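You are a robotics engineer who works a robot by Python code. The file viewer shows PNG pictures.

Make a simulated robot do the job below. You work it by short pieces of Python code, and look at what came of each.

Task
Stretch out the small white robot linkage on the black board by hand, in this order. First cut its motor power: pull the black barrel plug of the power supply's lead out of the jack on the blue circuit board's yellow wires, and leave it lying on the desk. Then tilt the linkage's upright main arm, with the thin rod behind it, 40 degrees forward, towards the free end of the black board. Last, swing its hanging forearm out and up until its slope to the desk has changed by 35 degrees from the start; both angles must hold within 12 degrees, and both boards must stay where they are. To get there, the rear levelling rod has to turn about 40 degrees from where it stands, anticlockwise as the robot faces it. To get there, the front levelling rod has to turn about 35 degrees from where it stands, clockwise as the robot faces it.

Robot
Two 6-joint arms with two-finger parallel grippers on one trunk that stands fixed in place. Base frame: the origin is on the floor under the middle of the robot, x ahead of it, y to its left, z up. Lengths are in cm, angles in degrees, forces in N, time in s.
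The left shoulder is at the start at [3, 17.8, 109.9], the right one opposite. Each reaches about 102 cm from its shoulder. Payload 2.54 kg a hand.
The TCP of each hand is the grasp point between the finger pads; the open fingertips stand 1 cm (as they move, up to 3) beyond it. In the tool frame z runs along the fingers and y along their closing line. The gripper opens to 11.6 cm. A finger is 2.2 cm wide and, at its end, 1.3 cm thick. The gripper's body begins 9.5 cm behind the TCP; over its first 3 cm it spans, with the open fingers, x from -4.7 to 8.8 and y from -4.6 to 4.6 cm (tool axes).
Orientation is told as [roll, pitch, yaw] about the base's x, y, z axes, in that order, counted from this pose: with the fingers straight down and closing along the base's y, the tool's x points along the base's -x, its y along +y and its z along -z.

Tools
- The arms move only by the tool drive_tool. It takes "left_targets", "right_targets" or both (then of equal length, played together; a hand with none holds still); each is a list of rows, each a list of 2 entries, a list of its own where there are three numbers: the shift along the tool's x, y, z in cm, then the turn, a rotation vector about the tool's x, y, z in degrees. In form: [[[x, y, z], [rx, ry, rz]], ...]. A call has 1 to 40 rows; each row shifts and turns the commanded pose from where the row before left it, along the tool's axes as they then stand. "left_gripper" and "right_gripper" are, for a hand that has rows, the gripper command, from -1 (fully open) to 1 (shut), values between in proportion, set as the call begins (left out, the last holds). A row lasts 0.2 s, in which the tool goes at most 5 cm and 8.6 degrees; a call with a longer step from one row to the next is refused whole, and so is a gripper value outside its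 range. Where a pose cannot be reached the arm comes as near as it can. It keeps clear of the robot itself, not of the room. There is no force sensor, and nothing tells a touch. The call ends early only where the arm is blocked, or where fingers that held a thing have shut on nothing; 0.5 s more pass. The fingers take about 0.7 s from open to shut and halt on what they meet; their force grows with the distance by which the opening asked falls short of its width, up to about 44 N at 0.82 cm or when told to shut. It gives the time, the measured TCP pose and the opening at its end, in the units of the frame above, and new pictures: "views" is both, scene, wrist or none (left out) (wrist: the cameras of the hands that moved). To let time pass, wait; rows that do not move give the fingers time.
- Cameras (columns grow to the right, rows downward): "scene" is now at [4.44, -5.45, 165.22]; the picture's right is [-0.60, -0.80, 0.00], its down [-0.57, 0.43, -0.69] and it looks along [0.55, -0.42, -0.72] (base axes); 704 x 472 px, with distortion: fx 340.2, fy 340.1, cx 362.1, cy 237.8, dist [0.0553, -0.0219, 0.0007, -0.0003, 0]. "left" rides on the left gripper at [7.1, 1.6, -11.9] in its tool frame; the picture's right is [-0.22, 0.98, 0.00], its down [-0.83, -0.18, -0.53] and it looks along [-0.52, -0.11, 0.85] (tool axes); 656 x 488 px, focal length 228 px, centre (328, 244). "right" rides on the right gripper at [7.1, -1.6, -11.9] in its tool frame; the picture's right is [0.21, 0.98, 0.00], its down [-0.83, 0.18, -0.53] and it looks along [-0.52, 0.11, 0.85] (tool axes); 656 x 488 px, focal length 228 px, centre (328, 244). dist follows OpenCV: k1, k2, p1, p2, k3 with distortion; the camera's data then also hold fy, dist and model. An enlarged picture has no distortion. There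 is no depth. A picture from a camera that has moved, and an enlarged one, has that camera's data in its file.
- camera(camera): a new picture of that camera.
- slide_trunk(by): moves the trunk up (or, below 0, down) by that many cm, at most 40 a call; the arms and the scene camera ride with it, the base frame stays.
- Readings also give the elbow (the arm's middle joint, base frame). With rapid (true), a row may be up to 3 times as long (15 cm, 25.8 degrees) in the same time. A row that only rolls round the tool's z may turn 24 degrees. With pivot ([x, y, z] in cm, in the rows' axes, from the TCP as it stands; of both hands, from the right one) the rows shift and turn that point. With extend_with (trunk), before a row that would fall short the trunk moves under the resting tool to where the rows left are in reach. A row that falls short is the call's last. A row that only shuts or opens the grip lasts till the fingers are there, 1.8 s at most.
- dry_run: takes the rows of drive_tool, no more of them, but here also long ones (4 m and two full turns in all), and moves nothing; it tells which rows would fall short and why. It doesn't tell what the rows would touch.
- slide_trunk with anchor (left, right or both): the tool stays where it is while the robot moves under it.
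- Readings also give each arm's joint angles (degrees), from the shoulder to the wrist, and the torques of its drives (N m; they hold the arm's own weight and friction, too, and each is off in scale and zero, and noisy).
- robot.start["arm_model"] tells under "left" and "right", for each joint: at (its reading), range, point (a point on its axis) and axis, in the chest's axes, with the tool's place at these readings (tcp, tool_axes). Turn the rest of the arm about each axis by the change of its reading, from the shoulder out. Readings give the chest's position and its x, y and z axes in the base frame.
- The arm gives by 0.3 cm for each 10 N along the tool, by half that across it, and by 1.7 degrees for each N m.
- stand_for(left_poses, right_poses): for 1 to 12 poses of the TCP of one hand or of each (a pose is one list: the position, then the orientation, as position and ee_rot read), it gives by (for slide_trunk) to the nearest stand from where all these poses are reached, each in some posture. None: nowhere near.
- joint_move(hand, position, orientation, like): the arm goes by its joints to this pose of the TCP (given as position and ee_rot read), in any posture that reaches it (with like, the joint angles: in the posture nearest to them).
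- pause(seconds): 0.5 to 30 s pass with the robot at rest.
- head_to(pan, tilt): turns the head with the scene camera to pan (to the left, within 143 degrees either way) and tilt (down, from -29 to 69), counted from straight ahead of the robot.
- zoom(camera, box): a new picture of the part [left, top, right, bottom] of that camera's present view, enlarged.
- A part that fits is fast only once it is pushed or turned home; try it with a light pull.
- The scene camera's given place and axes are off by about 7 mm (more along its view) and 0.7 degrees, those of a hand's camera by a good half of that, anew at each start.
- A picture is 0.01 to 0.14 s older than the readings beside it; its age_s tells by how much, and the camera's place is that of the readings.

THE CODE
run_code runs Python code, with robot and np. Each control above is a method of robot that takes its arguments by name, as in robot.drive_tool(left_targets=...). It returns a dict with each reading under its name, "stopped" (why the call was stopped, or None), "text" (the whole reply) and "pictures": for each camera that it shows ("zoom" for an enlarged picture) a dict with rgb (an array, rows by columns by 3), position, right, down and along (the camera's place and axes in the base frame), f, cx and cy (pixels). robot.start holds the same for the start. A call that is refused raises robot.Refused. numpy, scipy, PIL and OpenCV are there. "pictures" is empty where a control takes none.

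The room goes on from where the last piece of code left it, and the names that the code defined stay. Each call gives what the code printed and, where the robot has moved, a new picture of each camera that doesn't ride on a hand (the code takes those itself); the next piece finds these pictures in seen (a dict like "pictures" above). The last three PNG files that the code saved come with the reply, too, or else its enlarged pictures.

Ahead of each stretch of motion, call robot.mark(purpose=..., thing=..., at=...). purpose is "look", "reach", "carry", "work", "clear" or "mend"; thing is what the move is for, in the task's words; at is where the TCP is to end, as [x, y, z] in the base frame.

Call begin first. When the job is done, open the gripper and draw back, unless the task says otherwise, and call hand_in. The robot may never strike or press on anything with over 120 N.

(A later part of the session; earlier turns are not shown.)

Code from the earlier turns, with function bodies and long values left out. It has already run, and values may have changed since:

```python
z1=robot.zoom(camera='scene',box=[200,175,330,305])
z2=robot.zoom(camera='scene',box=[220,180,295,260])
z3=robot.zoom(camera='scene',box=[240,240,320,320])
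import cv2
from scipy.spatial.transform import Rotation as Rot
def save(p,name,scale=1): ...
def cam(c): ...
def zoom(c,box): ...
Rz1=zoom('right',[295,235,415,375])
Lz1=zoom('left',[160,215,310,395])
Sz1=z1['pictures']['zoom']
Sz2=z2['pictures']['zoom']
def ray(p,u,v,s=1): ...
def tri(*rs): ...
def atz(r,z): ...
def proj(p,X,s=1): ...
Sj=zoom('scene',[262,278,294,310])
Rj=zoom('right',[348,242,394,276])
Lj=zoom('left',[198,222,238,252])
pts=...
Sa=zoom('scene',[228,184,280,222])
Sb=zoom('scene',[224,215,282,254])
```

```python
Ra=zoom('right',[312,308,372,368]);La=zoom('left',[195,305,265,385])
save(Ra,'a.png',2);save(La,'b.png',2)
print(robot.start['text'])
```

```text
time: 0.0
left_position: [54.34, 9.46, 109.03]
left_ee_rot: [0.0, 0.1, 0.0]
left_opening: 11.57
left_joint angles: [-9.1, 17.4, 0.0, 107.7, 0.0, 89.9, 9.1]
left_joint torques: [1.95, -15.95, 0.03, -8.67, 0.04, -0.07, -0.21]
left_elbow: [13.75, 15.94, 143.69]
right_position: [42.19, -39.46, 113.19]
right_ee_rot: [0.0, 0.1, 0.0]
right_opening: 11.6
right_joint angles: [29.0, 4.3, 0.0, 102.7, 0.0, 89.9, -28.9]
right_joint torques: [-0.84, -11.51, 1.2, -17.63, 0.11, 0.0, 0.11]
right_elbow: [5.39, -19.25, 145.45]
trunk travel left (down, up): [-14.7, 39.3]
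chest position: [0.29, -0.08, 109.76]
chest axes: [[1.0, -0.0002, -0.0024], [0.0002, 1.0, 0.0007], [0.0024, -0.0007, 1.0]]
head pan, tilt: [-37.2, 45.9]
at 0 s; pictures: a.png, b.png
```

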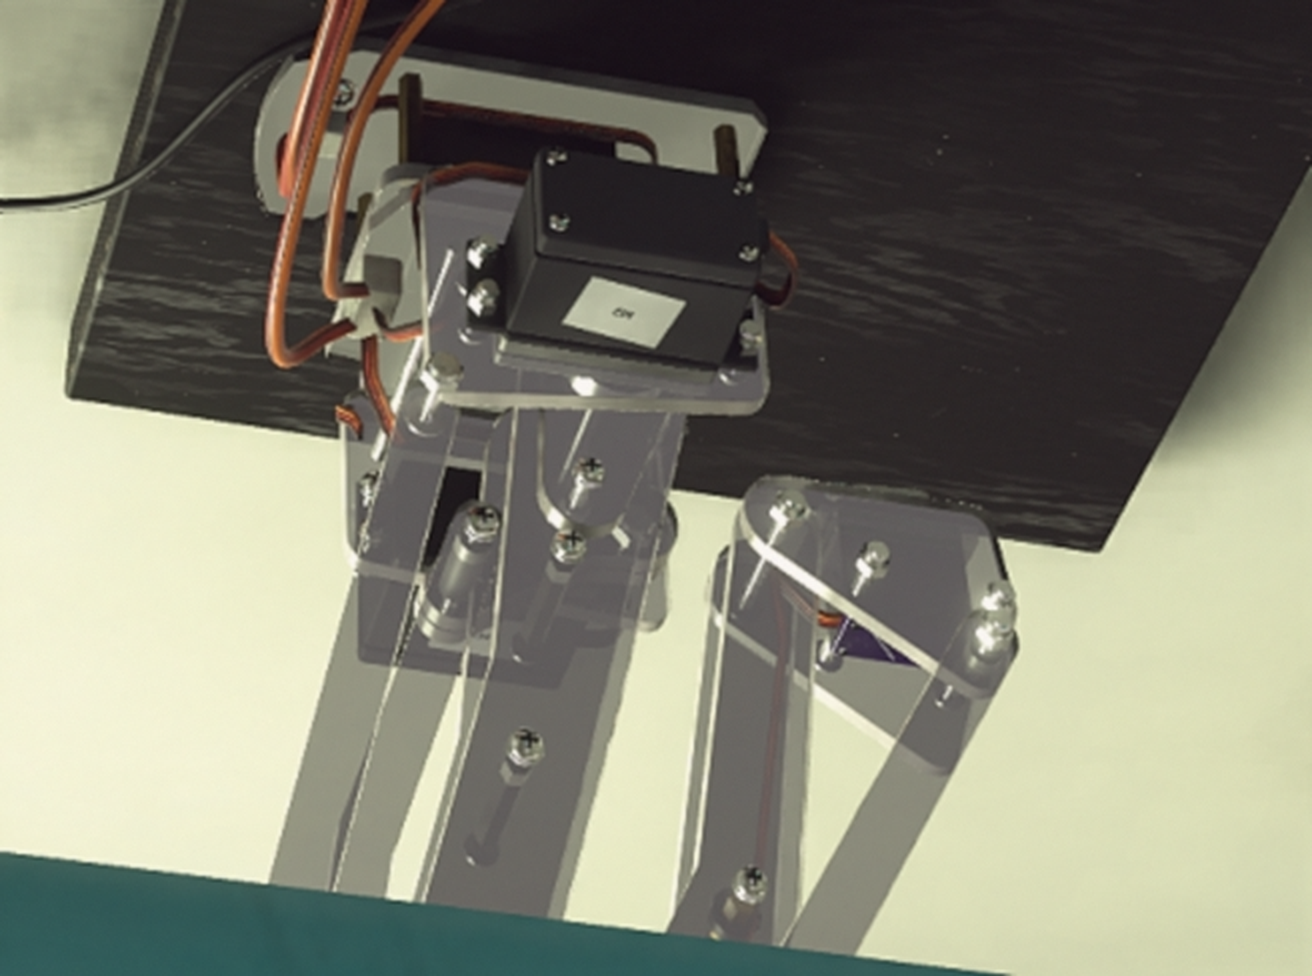

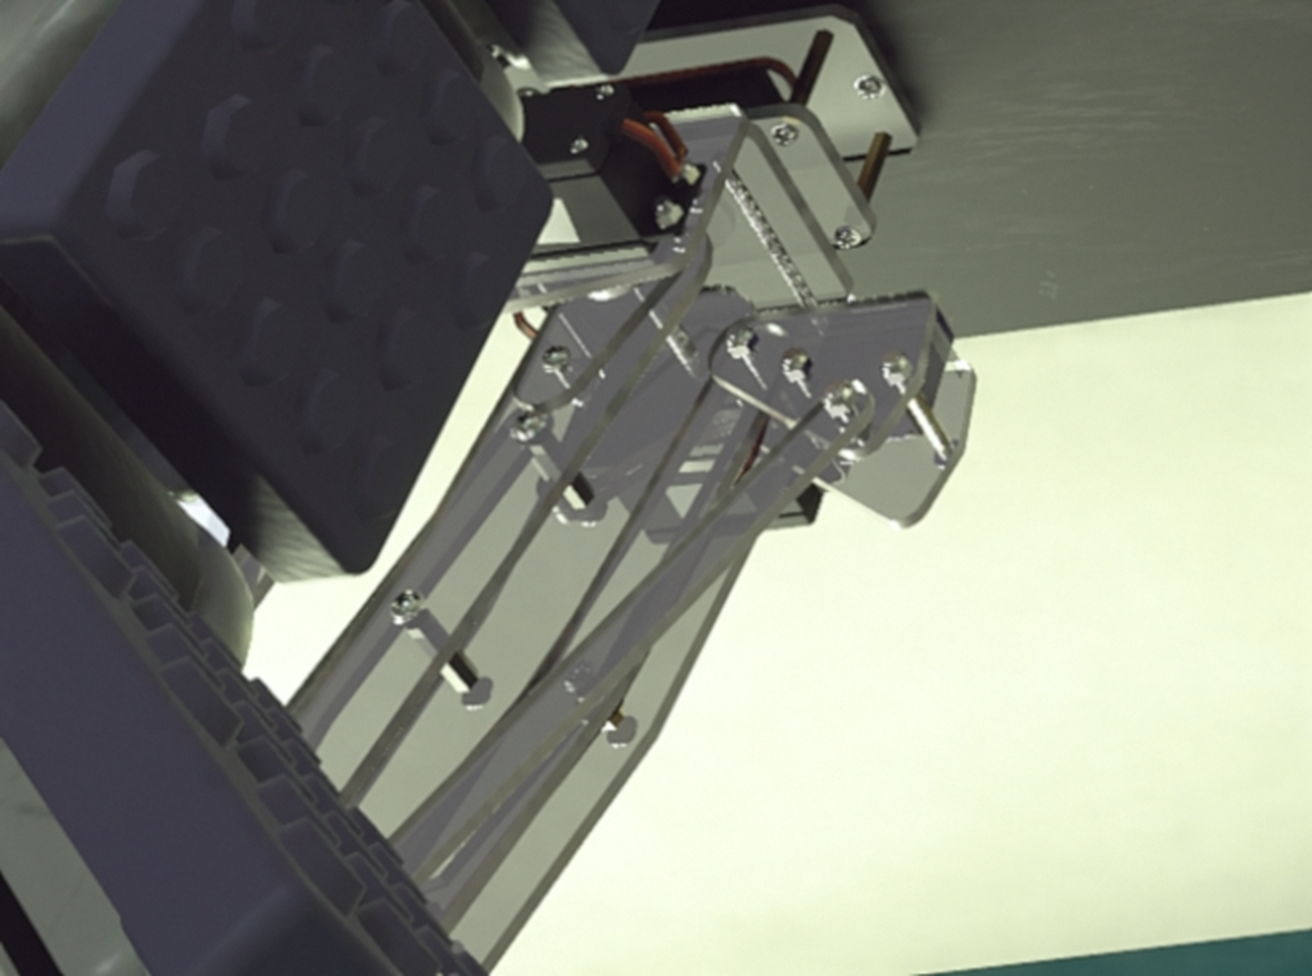

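```python
from scipy.optimize import least_squares
obs={}
def add(name,camname,p,uv,s=2): obs.setdefault(name,[]).append((camname,p,uv,s))
for k,v in pts.items():
    for c,p,q in zip('SRL',(Sj,Rj,Lj),v): add(k,c,p,q)
F={'wrist_piv':[(507,441),(790,507),(738,342)],
'wrist_mid':[(391,448),(875,555),(794,362)],
'frod_low':[(256,452),(992,634),(840,398)],
'wrist_front':[(218,495),(999,598),(895,367)],
'main_mid':[(763,17),(527,745),(405,603)],
'main_low':[(763,246),(570,545),(527,425)],
'horn':[(775,331),(590,470),(556,358)],
'fore_mid':[(453,24),(751,882),(579,680)],
'servo_tl':[(806,656),(749,252),(579,145)],
'servo_bl':[(826,727),(744,187),(604,91)],
'servo_tr':[(1038,551),(559,221),None],
'servo_br':[(1058,621),(557,157),None],
'rrod_low':[(1034,332),(442,371),None],
'base_scr_l':[(614,757),None,(868,86)],
'base_scr_r':[(1158,576),(343,93),None],
'st_near':[(642,686),None,(784,133)],
'st_far':[(542,541),None,(847,237)]}
for k,v in F.items():
    for c,p,q in zip('SRL',(Sb,Ra,La),v):
        if q: add(k,c,p,q)
G={'b_nl':[(440,768),(898,481),(874,352)],'b_nl0':[(446,790),(890,452),(880,328)],'b_fl':[(290,505),(755,745),(982,608)],'b_fr':[(720,322),(314,678),None],'led':[(938,554),(361,355),None],'btn':[(901,760),(593,203),(433,212)]}
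for k,v in G.items():
    for c,p,q in zip('SRL',(Sz1,Rz1,Lz1),v):
        if q: add(k,c,p,q)
def corr(p,e):
    M=np.array([p['right'],p['down'],p['along']]).T
    M2=M@Rot.from_rotvec(np.radians(e[3:])).as_matrix()
    q=dict(p);q['position']=np.array(p['position'])+M@e[:3];q['right'],q['down'],q['along']=M2.T
    return q
E={c:np.zeros(6) for c in 'SRL'}
def bundle(extra=None):
    names=[k for k in obs if len(obs[k])>1]
    def P(x):
        EE={c:x[6*i:6*i+6] for i,c in enumerate('SRL')}
        out={};r=[]
        for k in names:
            rs=[ray(corr(p,EE[c]),*uv,s) for c,p,uv,s in obs[k]]
            X,_=tri(*rs);out[k]=X
            for o,d in rs: r+=list(np.cross(X-o,d)/0.04)
        return EE,out,r
    def f(x):
        EE,out,r=P(x)
        r+=list(EE['S']/np.array([.5,.5,.9,.5,.5,.5]))+list(EE['R']/.27)+list(EE['L']/.27)
        if extra: r+=list(extra(EE,out))
        return r
    s=least_squares(f,np.concatenate([E[c] for c in 'SRL']))
    EE,out,r=P(s.x);E.update(EE)
    return out
X=bundle()
print(E)
for k in X: print(k,X[k],tri(*[ray(corr(p,E[c]),*uv,s) for c,p,uv,s in obs[k]])[1])
```

```text
{'S': array([-0.59,  0.14, -0.89, -0.25,  0.27, -0.3 ]), 'R': array([-0.06,  0.2 , -0.02,  0.11,  0.04,  0.21]), 'L': array([-0.21, -0.22,  0.04, -0.31,  0.29,  0.04])}
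relief_end [ 66.89 -17.72  74.39] [0.05 0.04 0.02]
plug_front [ 68.68 -20.45  74.36] [0.01 0.02 0.02]
nut [ 69.13 -21.15  74.33] [0.03 0.02 0.02]
jack_back [ 69.78 -22.14  74.34] [0.03 0.02 0.02]
tabA [ 70.05 -22.85  74.39] [0.01 0.02 0.01]
tabB [ 70.44 -22.62  74.36] [0.01 0.02 0.03]
wrist_piv [ 91.04 -22.17  84.12] [0.01 0.02 0.03]
wrist_mid [ 91.05 -20.68  84.86] [0.01 0.02 0.01]
frod_low [ 90.43 -18.91  86.44] [0.05 0.07 0.03]
wrist_front [ 91.17 -18.4   85.27] [0.01 0.01 0.01]
main_mid [ 90.91 -27.15  89.33] [0.03 0.01 0.04]
main_low [ 90.97 -26.27  85.51] [0.01 0.01 0.01]
horn [ 90.59 -25.97  84.27] [0.05 0.04 0.01]
fore_mid [ 91.64 -23.3   90.82] [0.08 0.06 0.09]
servo_tl [ 86.34 -24.05  82.59] [0.01 0.   0.01]
servo_bl [ 86.31 -24.03  81.22] [0.02 0.01 0.01]
servo_tr [ 86.27 -27.48  82.58] [0.01 0.01]
servo_br [ 86.23 -27.47  81.22] [0. 0.]
rrod_low [ 88.88 -28.98  83.9 ] [0.01 0.01]
base_scr_l [ 92.58 -22.47  76.09] [0. 0.]
base_scr_r [ 91.02 -30.43  76.25] [0.01 0.01]
st_near [ 90.76 -22.79  78.94] [0.04 0.04]
st_far [ 94.35 -22.86  78.92] [0. 0.]
b_nl [ 83.16 -10.91  75.52] [0.1  0.05 0.06]
b_nl0 [ 83.13 -10.86  73.86] [0.05 0.02 0.03]
b_fl [102.63 -11.32  75.57] [0.03 0.01 0.02]
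b_fr [102.01 -34.07  75.58] [0. 0.]
led [ 81.67 -35.44  74.61] [0. 0.]
btn [ 71.54 -27.84  74.87] [0.05 0.04 0.06]
at 0 s; pictures: none, as the robot has not moved
```

```python
def cray(c,p,u,v,s=2): return ray(corr(p,E[c]),u,v,s)
def atx(r,x):
    o,d=r;return o+d*(x-o[0])/d[0]
for n,uv,x in [('elbow nut',(771,530),90.4),('elbow nut',(771,530),90.0),('frod top',(500,505),90.35),('rrod top',(1015,328),90.2),('rrod top',(1015,328),89.8),('fore rear',(843,265),91.6),
 ('far plate corner',(333,432),93.9),('near plate corner',(380,492),92.0),('far plate knee',(292,735),93.9),('far plate top',(765,148),93.9),('conn',(1010,175),93),('tri top',(988,235),91.2),('tri front',(405,465),91.2)]:
    print(n,atx(cray('S',Sa,*uv),x))
for n,uv,x in [('shoulder',(765,440),90.4),('rrod low',(993,275),90.6),('wr near top front',(205,375),91.4),('wr near bottom front',(238,578),91.4),('wr far top front',(130,275),94.3),('wr rear',(552,420),91.4),('wr far screw',(138,368),94.2)]:
    print(n,atx(cray('S',Sb,*uv),x))
print('far screw',tri(cray('S',Sb,138,368),cray('L',La,948,455)))
print('far top',tri(cray('S',Sb,130,275),cray('L',La,905,525),cray('R',Ra,940,772)))
print('near top',tri(cray('S',Sb,205,372),cray('L',La,860,455),cray('R',Ra,985,695)))
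print('near bottom',tri(cray('S',Sb,238,578),cray('L',La,930,293),cray('R',Ra,985,515)))
print('main far scr',tri(cray('S',Sa,648,662),cray('L',La,477,693),cray('R',Ra,481,850)))
print('fore far scr',tri(cray('S',Sa,350,712),cray('L',La,622,732)))
a=X['relief_end']-X['jack_back'];print(a,np.degrees(np.arctan2(a[1],a[0])))
D=np.linalg.norm(X['nut']-Rj['position']);zz=(X['nut']-Rj['position'])@Rj['along'];sc=zz/Rj['f']/2
print('jack dia',np.hypot(25,82)*sc,'nut',np.hypot(30,108)*sc,'plug',np.hypot(30,95)*sc)
u=a/np.linalg.norm(a)
for n,uv in [('tab',(480,583)),('jback',(550,555)),('nutback',(650,527)),('nutfront',(695,512)),('plugfront',(755,493)),('plug taper',(942,437)),('relief',(1000,420)),('end',(1087,394))]:
    print(n,(atz(cray('R',Rj,*uv),74.35)-X['nut'])@u)
```

```text
elbow nut [ 90.4  -28.32  93.6 ]
elbow nut [ 90.   -28.21  93.94]
frod top [ 90.35 -25.13  95.7 ]
rrod top [ 90.2  -32.01  95.27]
rrod top [ 89.8  -31.88  95.6 ]
fore rear [ 91.6  -30.47  96.14]
far plate corner [ 93.9  -24.24  94.93]
near plate corner [ 92.   -24.14  95.28]
far plate knee [ 93.9  -22.54  90.64]
far plate top [ 93.9  -30.56  96.53]
conn [ 93.   -33.34  95.35]
tri top [ 91.2  -32.28  96.02]
tri front [ 91.2  -24.36  96.16]
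shoulder [ 90.4  -25.37  82.7 ]
rrod low [ 90.6  -29.13  83.57]
wr near top front [ 91.4  -18.82  87.11]
wr near bottom front [ 91.4  -18.29  83.51]
wr far top front [ 94.3  -18.84  86.69]
wr rear [ 91.4  -22.91  83.78]
wr far screw [ 94.2  -18.49  85.19]
far screw (array([ 94.13, -18.47,  85.26]), array([0.01, 0.01]))
far top (array([ 94.  , -18.84,  86.9 ]), array([0.06, 0.04, 0.03]))
near top (array([ 91.55, -18.81,  86.96]), array([0.07, 0.03, 0.04]))
near bottom (array([ 91.47, -18.31,  83.38]), array([0.05, 0.07, 0.02]))
main far scr (array([ 94.  , -27.24,  89.33]), array([0.01, 0.01, 0.01]))
fore far scr (array([ 93.53, -23.26,  90.88]), array([0.03, 0.03]))
[-2.89  4.42  0.05] 123.18114192157142
jack dia 0.8325032526351118 nut 1.0885184113782245 plug 0.9674690332640005
tab -1.9361419527267516
jback -1.205075086077797
nutback -0.20584377231129014
nutfront 0.24951116134839746
plugfront 0.8514879403375649
plug taper 2.7040327225151737
relief 3.27345298210378
end 4.125385188449576
at 0 s; pictures: none, as the robot has not moved
```

```python
from scipy.spatial.transform import Slerp
R00=np.diag([-1.,1,-1])
def Rof(rpy): return Rot.from_euler('xyz',rpy,degrees=True).as_matrix()@R00
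def rpy(R): return Rot.from_matrix(R@R00.T).as_euler('xyz',degrees=True)
last=robot.start
cmd={h:(np.array(last[h+'_position'],float),Rof(last[h+'_ee_rot'])) for h in('left','right')}
def meas(h): return np.array(last[h+'_position'],float),Rof(last[h+'_ee_rot'])
def rows(start,poses):
    p,R=start;out=[]
    for q,Q in poses:
        out.append([(R.T@(q-p)).tolist(),np.degrees(Rot.from_matrix(R.T@Q).as_rotvec()).tolist()]);p,R=q,Q
    return out
def line(a,b,n,ease=False):
    sl=Slerp([0,1],Rot.from_matrix([a[1],b[1]]));ts=np.arange(1,n+1)/n
    if ease: ts=0.5*ts+0.5*(3*ts**2-2*ts**3)
    return [(a[0]+(b[0]-a[0])*t,sl(min(t,1)).as_matrix()) for t in ts]
def bez(a,ctrl,b,n,rend=1.0):
    sl=Slerp([0,1],Rot.from_matrix([a[1],b[1]]));out=[]
    for t in np.arange(1,n+1)/n:
        P=[a[0]]+[np.array(c,float) for c in ctrl]+[b[0]]
        while len(P)>1: P=[P[i]*(1-t)+P[i+1]*t for i in range(len(P)-1)]
        out.append((P[0],sl(min(t/rend,1)).as_matrix()))
    return out
def kw(left,right):
    k={}
    if left: k['left_targets']=rows(cmd['left'],left)
    if right: k['right_targets']=rows(cmd['right'],right)
    return k
def dry(left=None,right=None):
    k=kw(left,right)
    for n,v in k.items(): print(n,len(v),'max step %.1f cm %.1f deg'%(max(np.linalg.norm(r[0]) for r in v),max(np.linalg.norm(r[1]) for r in v)))
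    r=robot.dry_run(**k);print(r['text']);return r
def go(left=None,right=None,**k2):
    global last
    last=robot.drive_tool(**kw(left,right),**k2)
    if left: cmd['left']=left[-1]
    if right: cmd['right']=right[-1]
    print('t',last['time'],'stopped',last['stopped'])
    for h in('left','right'):
        p,R=meas(h);print(h,p,last[h+'_ee_rot'],'open',last[h+'_opening'],'err',p-cmd[h][0],np.degrees(Rot.from_matrix(R@cmd[h][1].T).as_rotvec()),'\n   q',last[h+'_joint angles'],'tq',last[h+'_joint torques'])
    return last
ez=np.array([0,0,1.]);u=np.array([a[0],a[1],0]);u/=np.linalg.norm(u);N=X['nut'].copy()
def lean(d,th):
    t=np.radians(th);z=-np.sin(t)*d-np.cos(t)*ez;x=np.cos(t)*d-np.sin(t)*ez
    return np.array([x,np.cross(z,x),z]).T
def gpose(d,th,s,zc,tip=2.9):
    R=lean(d,th);c=N+s*u;c[2]=zc
    return c-R@np.array([1.1,0,tip]),R
for thL,thR,sL,sR in[(30,30,2.9,-1.3),(25,25,3.0,-1.4),(20,20,3.1,-1.5),(15,15,3.1,-1.5),(30,15,3.0,-1.5),(40,10,2.9,-1.5)]:
    gl=gpose(u,thL,sL,73.95);gr=gpose(-u,thR,sR,73.95)
    print(thL,thR,gl[0],rpy(gl[1]),gr[0],rpy(gr[1]))
    dry([(gl[0]-5*gl[1][:,2],gl[1]),gl],[(gr[0]-5*gr[1][:,2],gr[1]),gr])
```

```text
30 30 [ 67.27 -18.3   77.01] [ -0.   -30.   -56.82] [ 70.11 -22.65  77.01] [ -0.   -30.   123.18]
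left_targets 2 max step 39.5 cm 63.7 deg
right_targets 2 max step 45.7 cm 125.3 deg
right hand would fall short: row 1, 2 (row 1: joint 2 at its end (1 is at the shoulder); short by 0.9 cm and 2.0 degrees; the last pose is in reach with the trunk moved by -5.0 cm; with extend_with the robot looks for a place from which the rows are in reach)
25 25 [ 67.36 -18.45  77.04] [  0.   -25.   -56.82] [ 70.02 -22.51  77.04] [  0.   -25.   123.18]
left_targets 2 max step 39.7 cm 61.7 deg
right_targets 2 max step 45.5 cm 124.7 deg
every row is in reach
20 20 [ 67.45 -18.59  77.05] [ -0.   -20.   -56.82] [ 69.93 -22.37  77.05] [ -0.   -20.   123.18]
left_targets 2 max step 40.0 cm 60.0 deg
right_targets 2 max step 45.3 cm 124.1 deg
every row is in reach
15 15 [ 67.6  -18.81  77.04] [  0.   -15.   -56.82] [ 69.78 -22.14  77.04] [  0.   -15.   123.18]
left_targets 2 max step 40.4 cm 58.6 deg
right_targets 2 max step 45.2 cm 123.7 deg
every row is in reach
30 15 [ 67.21 -18.22  77.01] [ -0.   -30.   -56.82] [ 69.78 -22.14  77.04] [  0.   -15.   123.18]
left_targets 2 max step 39.4 cm 63.7 deg
right_targets 2 max step 45.2 cm 123.7 deg
every row is in reach
40 10 [ 66.98 -17.87  76.88] [ -0.   -40.   -56.82] [ 69.63 -21.92  77.  ] [  0.   -10.   123.18]
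left_targets 2 max step 39.1 cm 68.6 deg
right_targets 2 max step 45.2 cm 123.4 deg
every row is in reach
at 0 s; pictures: scene
```

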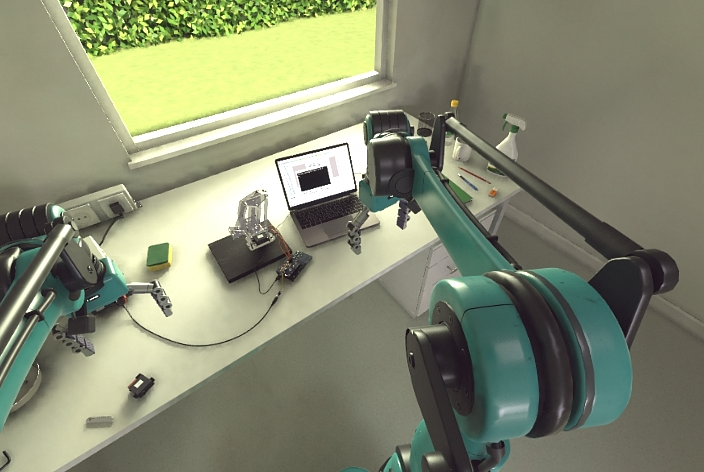

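```python
g1=zoom('scene',[0,195,190,370]);g2=zoom('scene',[320,100,450,260])
save(g1,'a.png',2);save(g2,'b.png',2)
def face(tilt,roll):
    t=np.radians(tilt);z=np.array([np.cos(t),0,-np.sin(t)]);y=np.array([0,1.,0]);x=np.cross(y,z)
    return Rot.from_rotvec([np.radians(roll),0,0]).as_matrix()@np.array([x,y,z]).T
for tilt in (0,20):
  for roll in (0,180):
    P=[(np.array([88.,-31.5,94]),face(tilt,13+roll)),(np.array([88.,-24.5,93]),face(tilt,-27+roll)),(np.array([88.,-12,87.5]),face(tilt,32+roll)),(np.array([88.,-8.5,91]),face(tilt,67+roll))]
    print(tilt,roll);dry(None,P)
    dry(P,None)
```

```text
0 0
right_targets 4 max step 50.3 cm 90.8 deg
every row is in reach
left_targets 4 max step 55.1 cm 90.8 deg
left hand would fall short: row 1, 2, 3, 4 (row 1: joint 2 at its end (1 is at the shoulder); short by 4.5 cm and 7.0 degrees; another posture of the arm reaches the last pose; with extend_with the robot looks for a place from which the rows are in reach)
0 180
right_targets 4 max step 50.3 cm 170.8 deg
right hand would fall short: row 1, 2 (row 1: the arm can't take that pose from this posture; short by 4.6 cm and 16.0 degrees; another posture of the arm reaches the last pose; with extend_with the robot looks for a place from which the rows are in reach)
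left_targets 4 max step 55.1 cm 170.8 deg
left hand would fall short: row 1, 2, 3, 4 (row 1: joint 6 at its end (1 is at the shoulder); short by 11.5 cm and 36.0 degrees; another posture of the arm reaches the last pose; with extend_with the robot looks for a place from which the rows are in reach)
20 0
right_targets 4 max step 50.3 cm 71.1 deg
every row is in reach
left_targets 4 max step 55.1 cm 71.1 deg
left hand would fall short: row 1, 2 (row 1: joint 2 at its end (1 is at the shoulder); short by 4.4 cm and 5.0 degrees; another posture of the arm reaches the last pose; with extend_with the robot looks for a place from which the rows are in reach)
20 180
right_targets 4 max step 50.3 cm 169.4 deg
right hand would fall short: row 1, 2, 3, 4 (row 1: joint 4 at its end (1 is at the shoulder); short by 2.4 cm and 10.0 degrees; another posture of the arm reaches the last pose; with extend_with the robot looks for a place from which the rows are in reach)
left_targets 4 max step 55.1 cm 169.4 deg
left hand would fall short: row 1, 2, 3, 4 (row 1: joint 4 at its end (1 is at the shoulder); short by 10.3 cm and 31.0 degrees; another posture of the arm reaches the last pose; with extend_with the robot looks for a place from which the rows are in reach)
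at 0 s; pictures: scene, a.png, b.png
```

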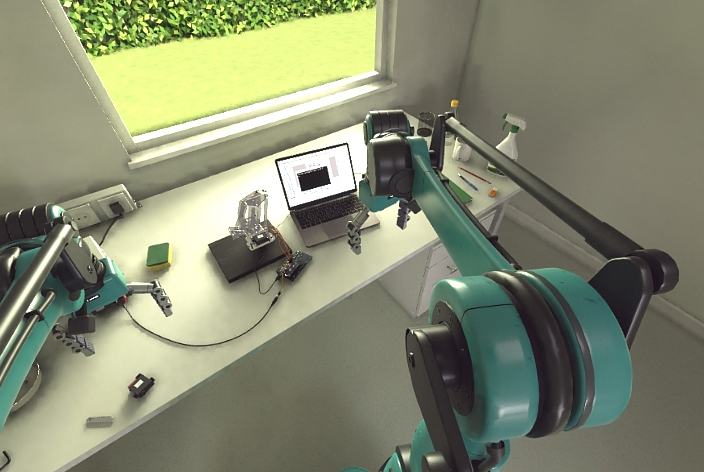

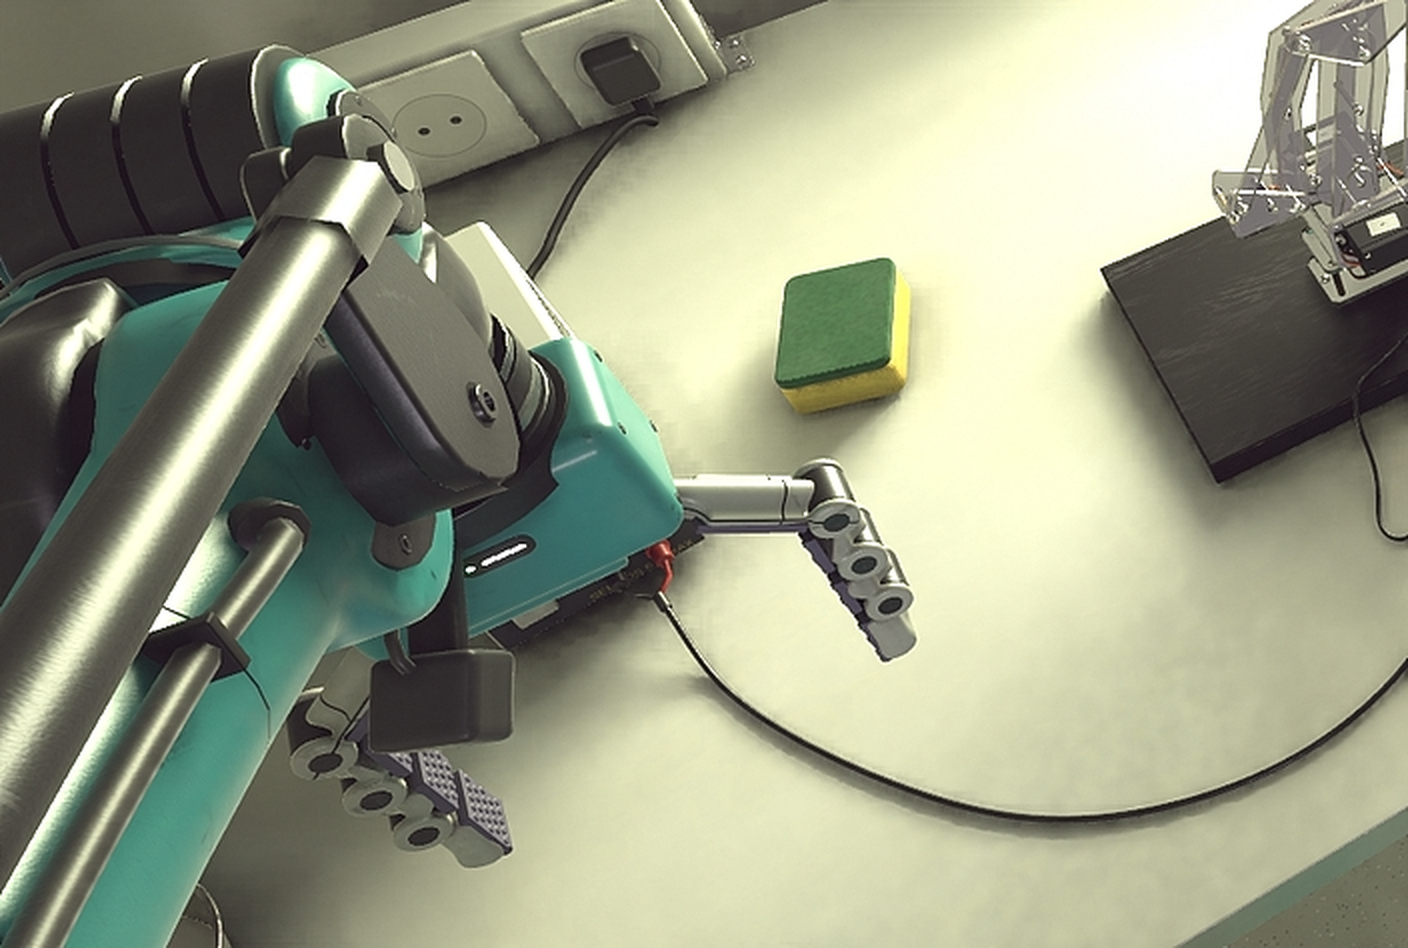

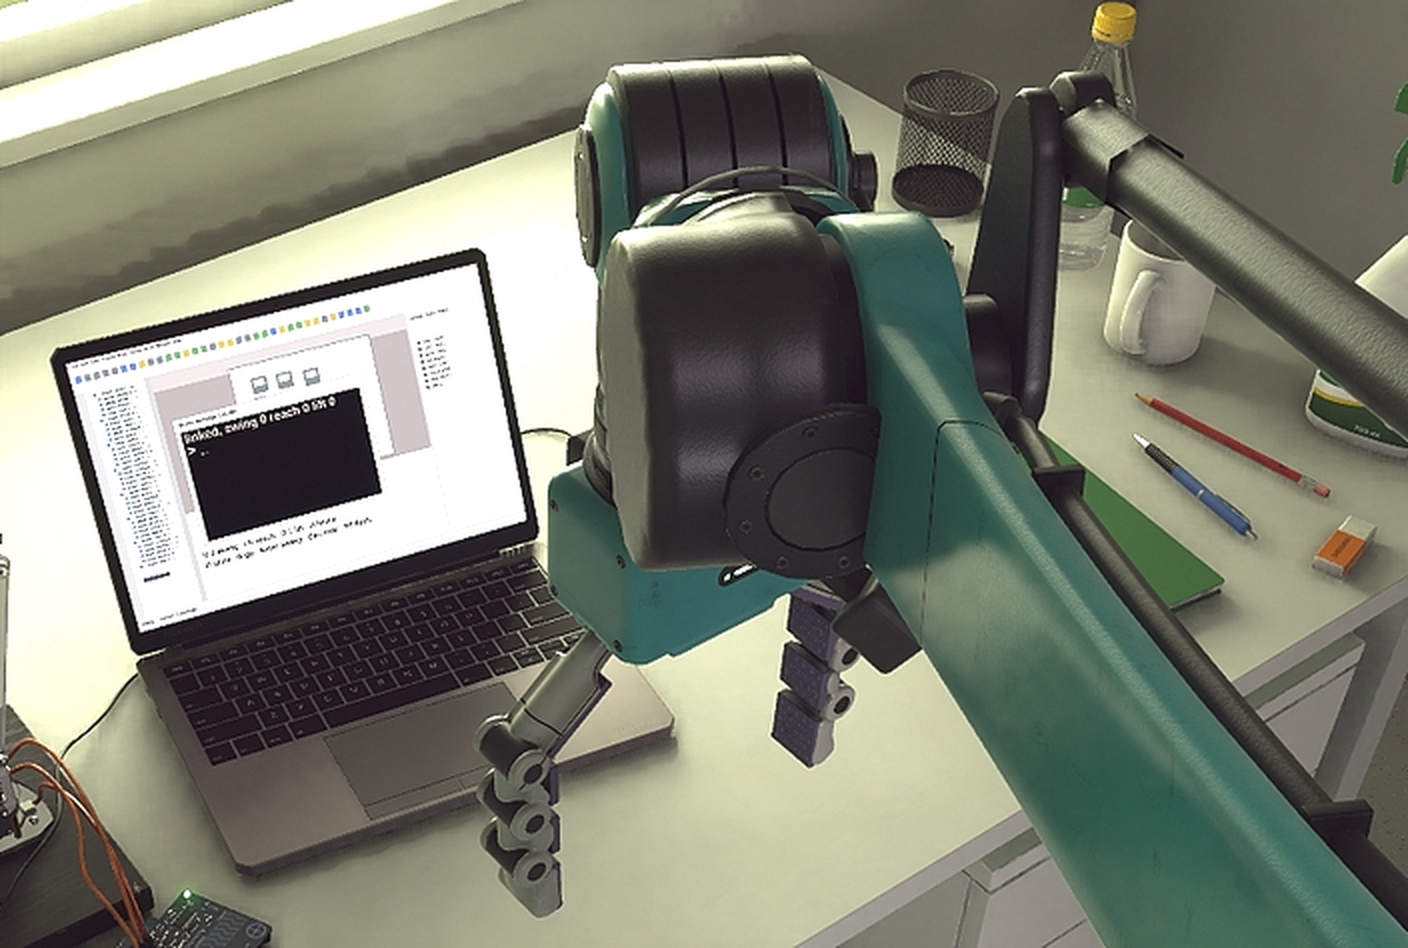

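```python
def toolray(h,r,pose=None):
    p,R=pose or meas(h);return R.T@(r[0]-p),R.T@r[1]
def aty(r,y):
    o,d=r;return o+d*(y-o[1])/d[1]
for uv in [(1097,8),(1013,178),(1098,315),(1206,145)]:
    print('R',aty(toolray('right',cray('R',Rz1,*uv)),5.8),aty(toolray('right',ray(Rz1,*uv,2)),5.8))
for uv in [(686,112),(753,250),(694,358),(603,225)]:
    print('L',aty(toolray('left',cray('L',Lz1,*uv)),-5.8),aty(toolray('left',ray(Lz1,*uv,2)),-5.8))
thL,thR=27,19
gl=gpose(u,thL,3.0,73.95);gr=gpose(-u,thR,-1.5,73.95)
pl=(gl[0]-4.5*gl[1][:,2],gl[1]);pr=(gr[0]-4.5*gr[1][:,2],gr[1])
PL=bez(cmd['left'],[pl[0]-12*pl[1][:,2]],pl,17);PR=bez(cmd['right'],[pr[0]+np.array([-3,-4,14])],pr,17)
dry(PL,PR)
```

```text
R [0.91 5.8  0.6 ] [1.07 5.8  0.71]
R [-1.09  5.8   0.6 ] [-0.92  5.8   0.69]
R [-0.9   5.8  -1.66] [-0.72  5.8  -1.57]
R [ 1.04  5.8  -1.8 ] [ 1.22  5.8  -1.69]
L [ 0.89 -5.8   1.45] [ 0.69 -5.8   1.51]
L [-1.26 -5.8   1.42] [-1.48 -5.8   1.49]
L [-1.1  -5.8  -0.85] [-1.35 -5.8  -0.81]
L [ 1.02 -5.8  -1.1 ] [ 0.8  -5.8  -1.07]
left_targets 17 max step 3.4 cm 3.7 deg
right_targets 17 max step 3.8 cm 7.3 deg
every row is in reach
at 0 s; pictures: scene
```

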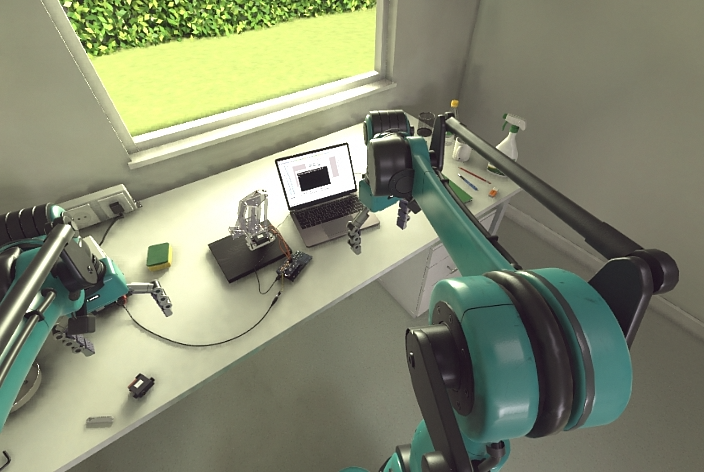

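```python
robot.mark(purpose='reach',thing="black barrel plug (left hand) and the jack on the yellow wires (right hand)",at=gl[0].tolist())
go(PL,PR,left_gripper=0.55,right_gripper=0.55,views='wrist')
L1=cam('left');R1=cam('right');pose1={h:meas(h) for h in('left','right')}
print(last['text'])
save(L1,'a.png',2);save(R1,'b.png',2)
```

```text
t 5.0 stopped None
left [ 65.95 -16.28  81.19] [0.1, -27.1, -56.9] open 2.65 err [-0.23  0.37  0.15] [-0.04 -0.13 -0.04] 
   q [-23.6, 58.9, 0.0, 139.2, 15.6, 67.3, -36.5] tq [2.11, -22.54, -0.07, -6.22, 0.69, -0.69, -0.2]
right [ 70.69 -23.51  81.5 ] [-0.1, -19.1, 123.1] open 2.65 err [-0.01  0.04  0.2 ] [ 0.14 -0.02 -0.11] 
   q [9.7, 72.9, 0.0, 117.6, 14.2, 102.6, -131.3] tq [-0.42, -24.76, 1.08, -16.62, 0.65, 0.38, 0.15]
time: 5.0
left_position: [65.95, -16.28, 81.19]
left_ee_rot: [0.1, -27.1, -56.9]
left_opening: 2.65
left_joint angles: [-23.6, 58.9, 0.0, 139.2, 15.6, 67.3, -36.5]
left_joint torques: [2.11, -22.54, -0.07, -6.22, 0.69, -0.69, -0.2]
left_elbow: [30.91, 5.54, 127.91]
right_position: [70.69, -23.51, 81.5]
right_ee_rot: [-0.1, -19.1, 123.1]
right_opening: 2.65
right_joint angles: [9.7, 72.9, 0.0, 117.6, 14.2, 102.6, -131.3]
right_joint torques: [-0.42, -24.76, 1.08, -16.62, 0.65, 0.38, 0.15]
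right_elbow: [36.1, -23.47, 120.3]
left joints allow a turn about the tool's z of: [130.0, -200.0]
right joints allow a turn about the tool's z of: [300.0, -40.0]
trunk travel left (down, up): [-14.7, 39.3]
chest position: [0.43, -0.08, 109.82]
chest axes: [[1.0, 0.0, -0.0042], [0.0, 1.0, 0.0012], [0.0042, -0.0012, 1.0]]
head pan, tilt: [-37.2, 45.9]
at 5 s; pictures: scene, a.png, b.png
```

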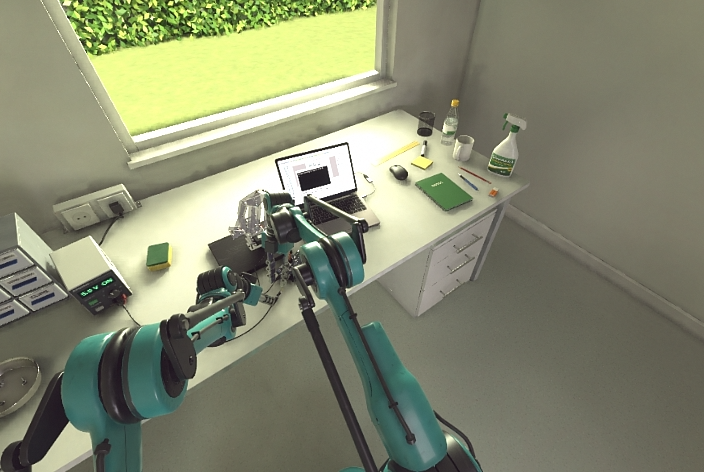

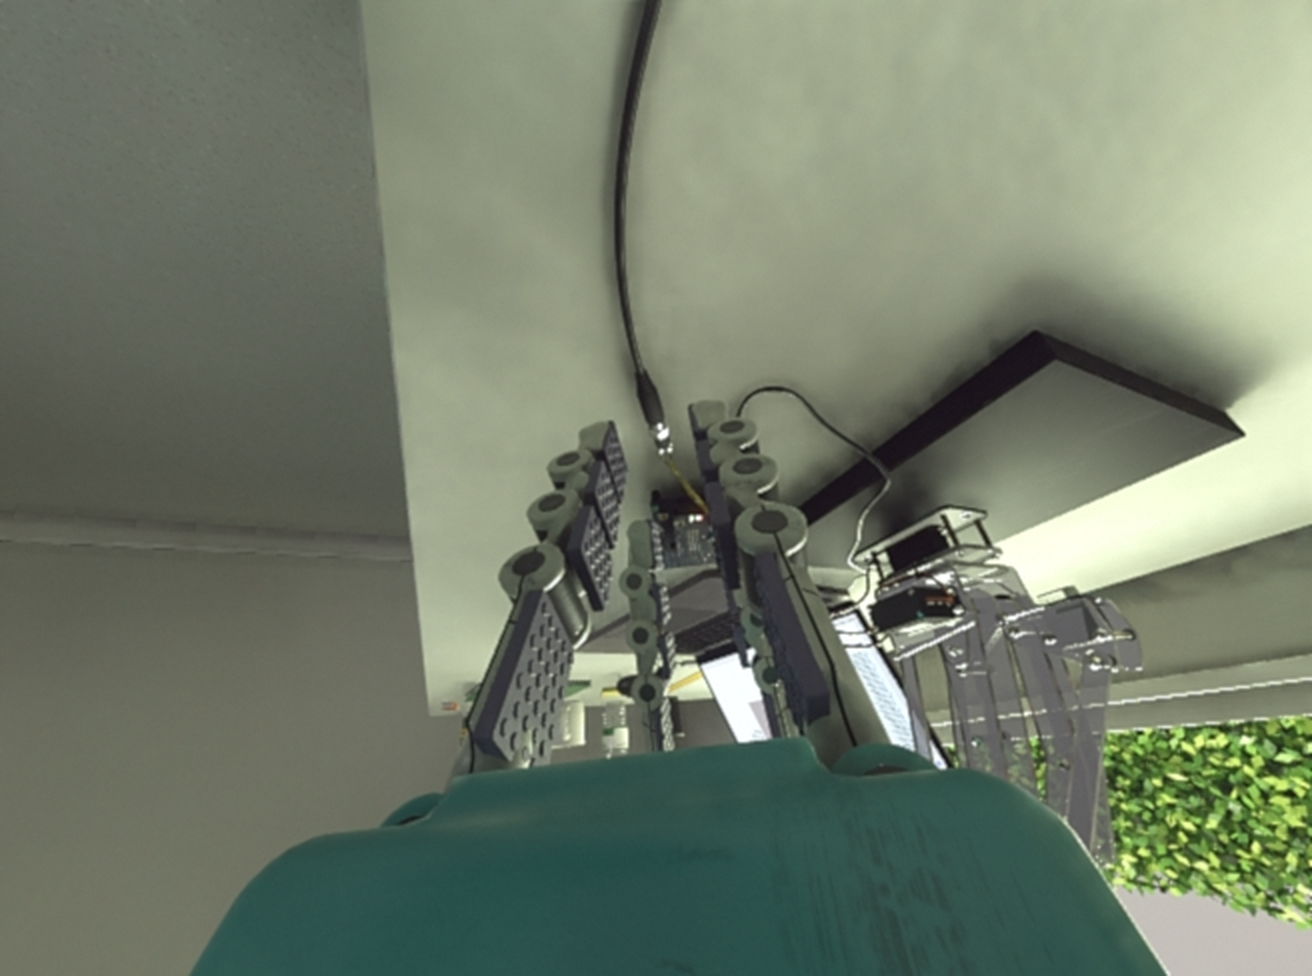

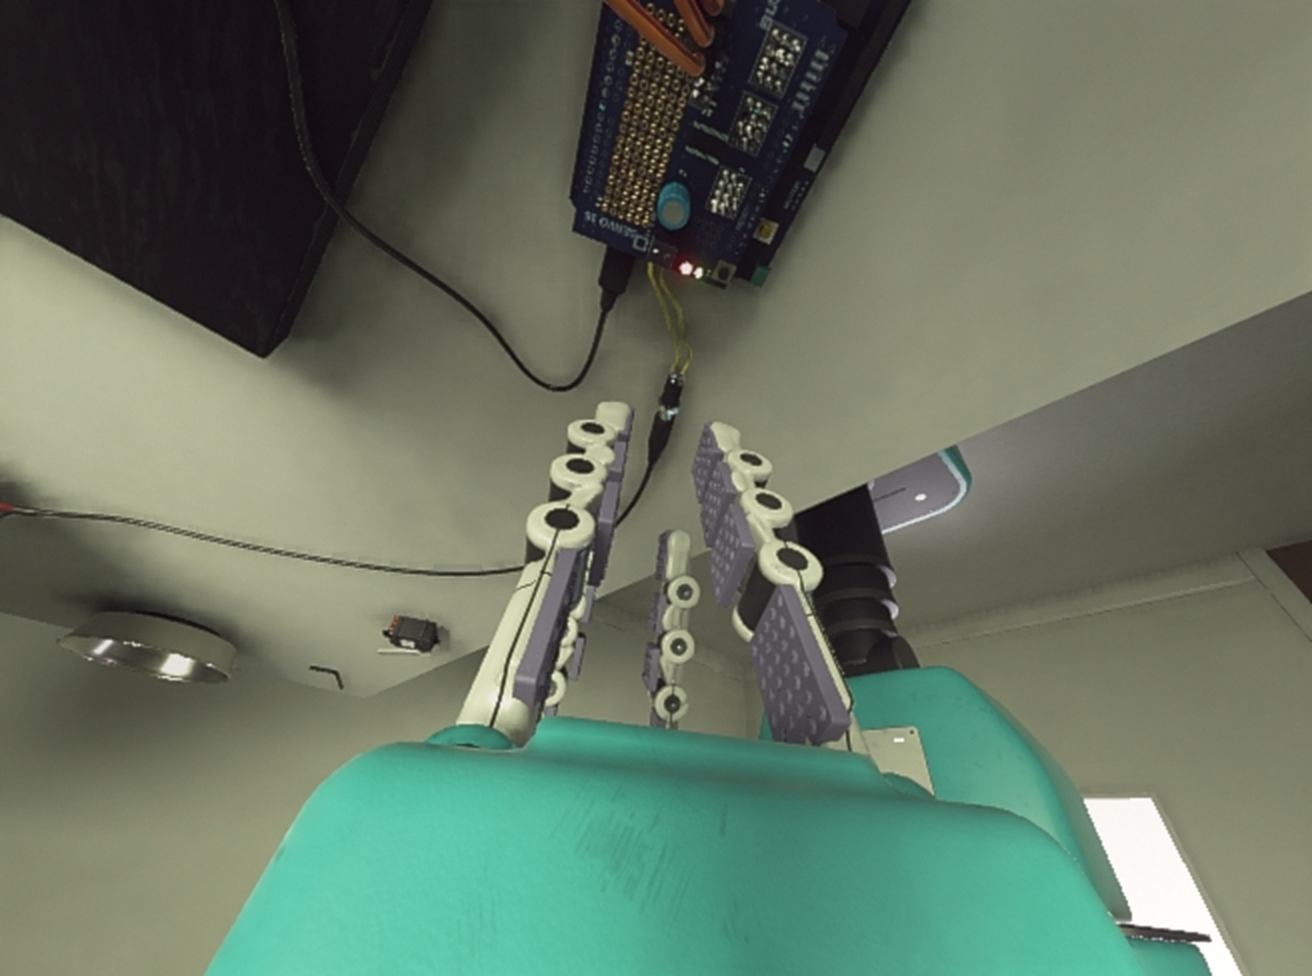

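```python
L1z=zoom('left',[275,180,385,275]);R1z=zoom('right',[275,180,390,290]);S1z=zoom('scene',[190,200,330,330])
save(L1z,'a.png',2);save(R1z,'b.png',2);save(S1z,'c.png',2)
```

```text
at 5 s; pictures: a.png, b.png, c.png
```

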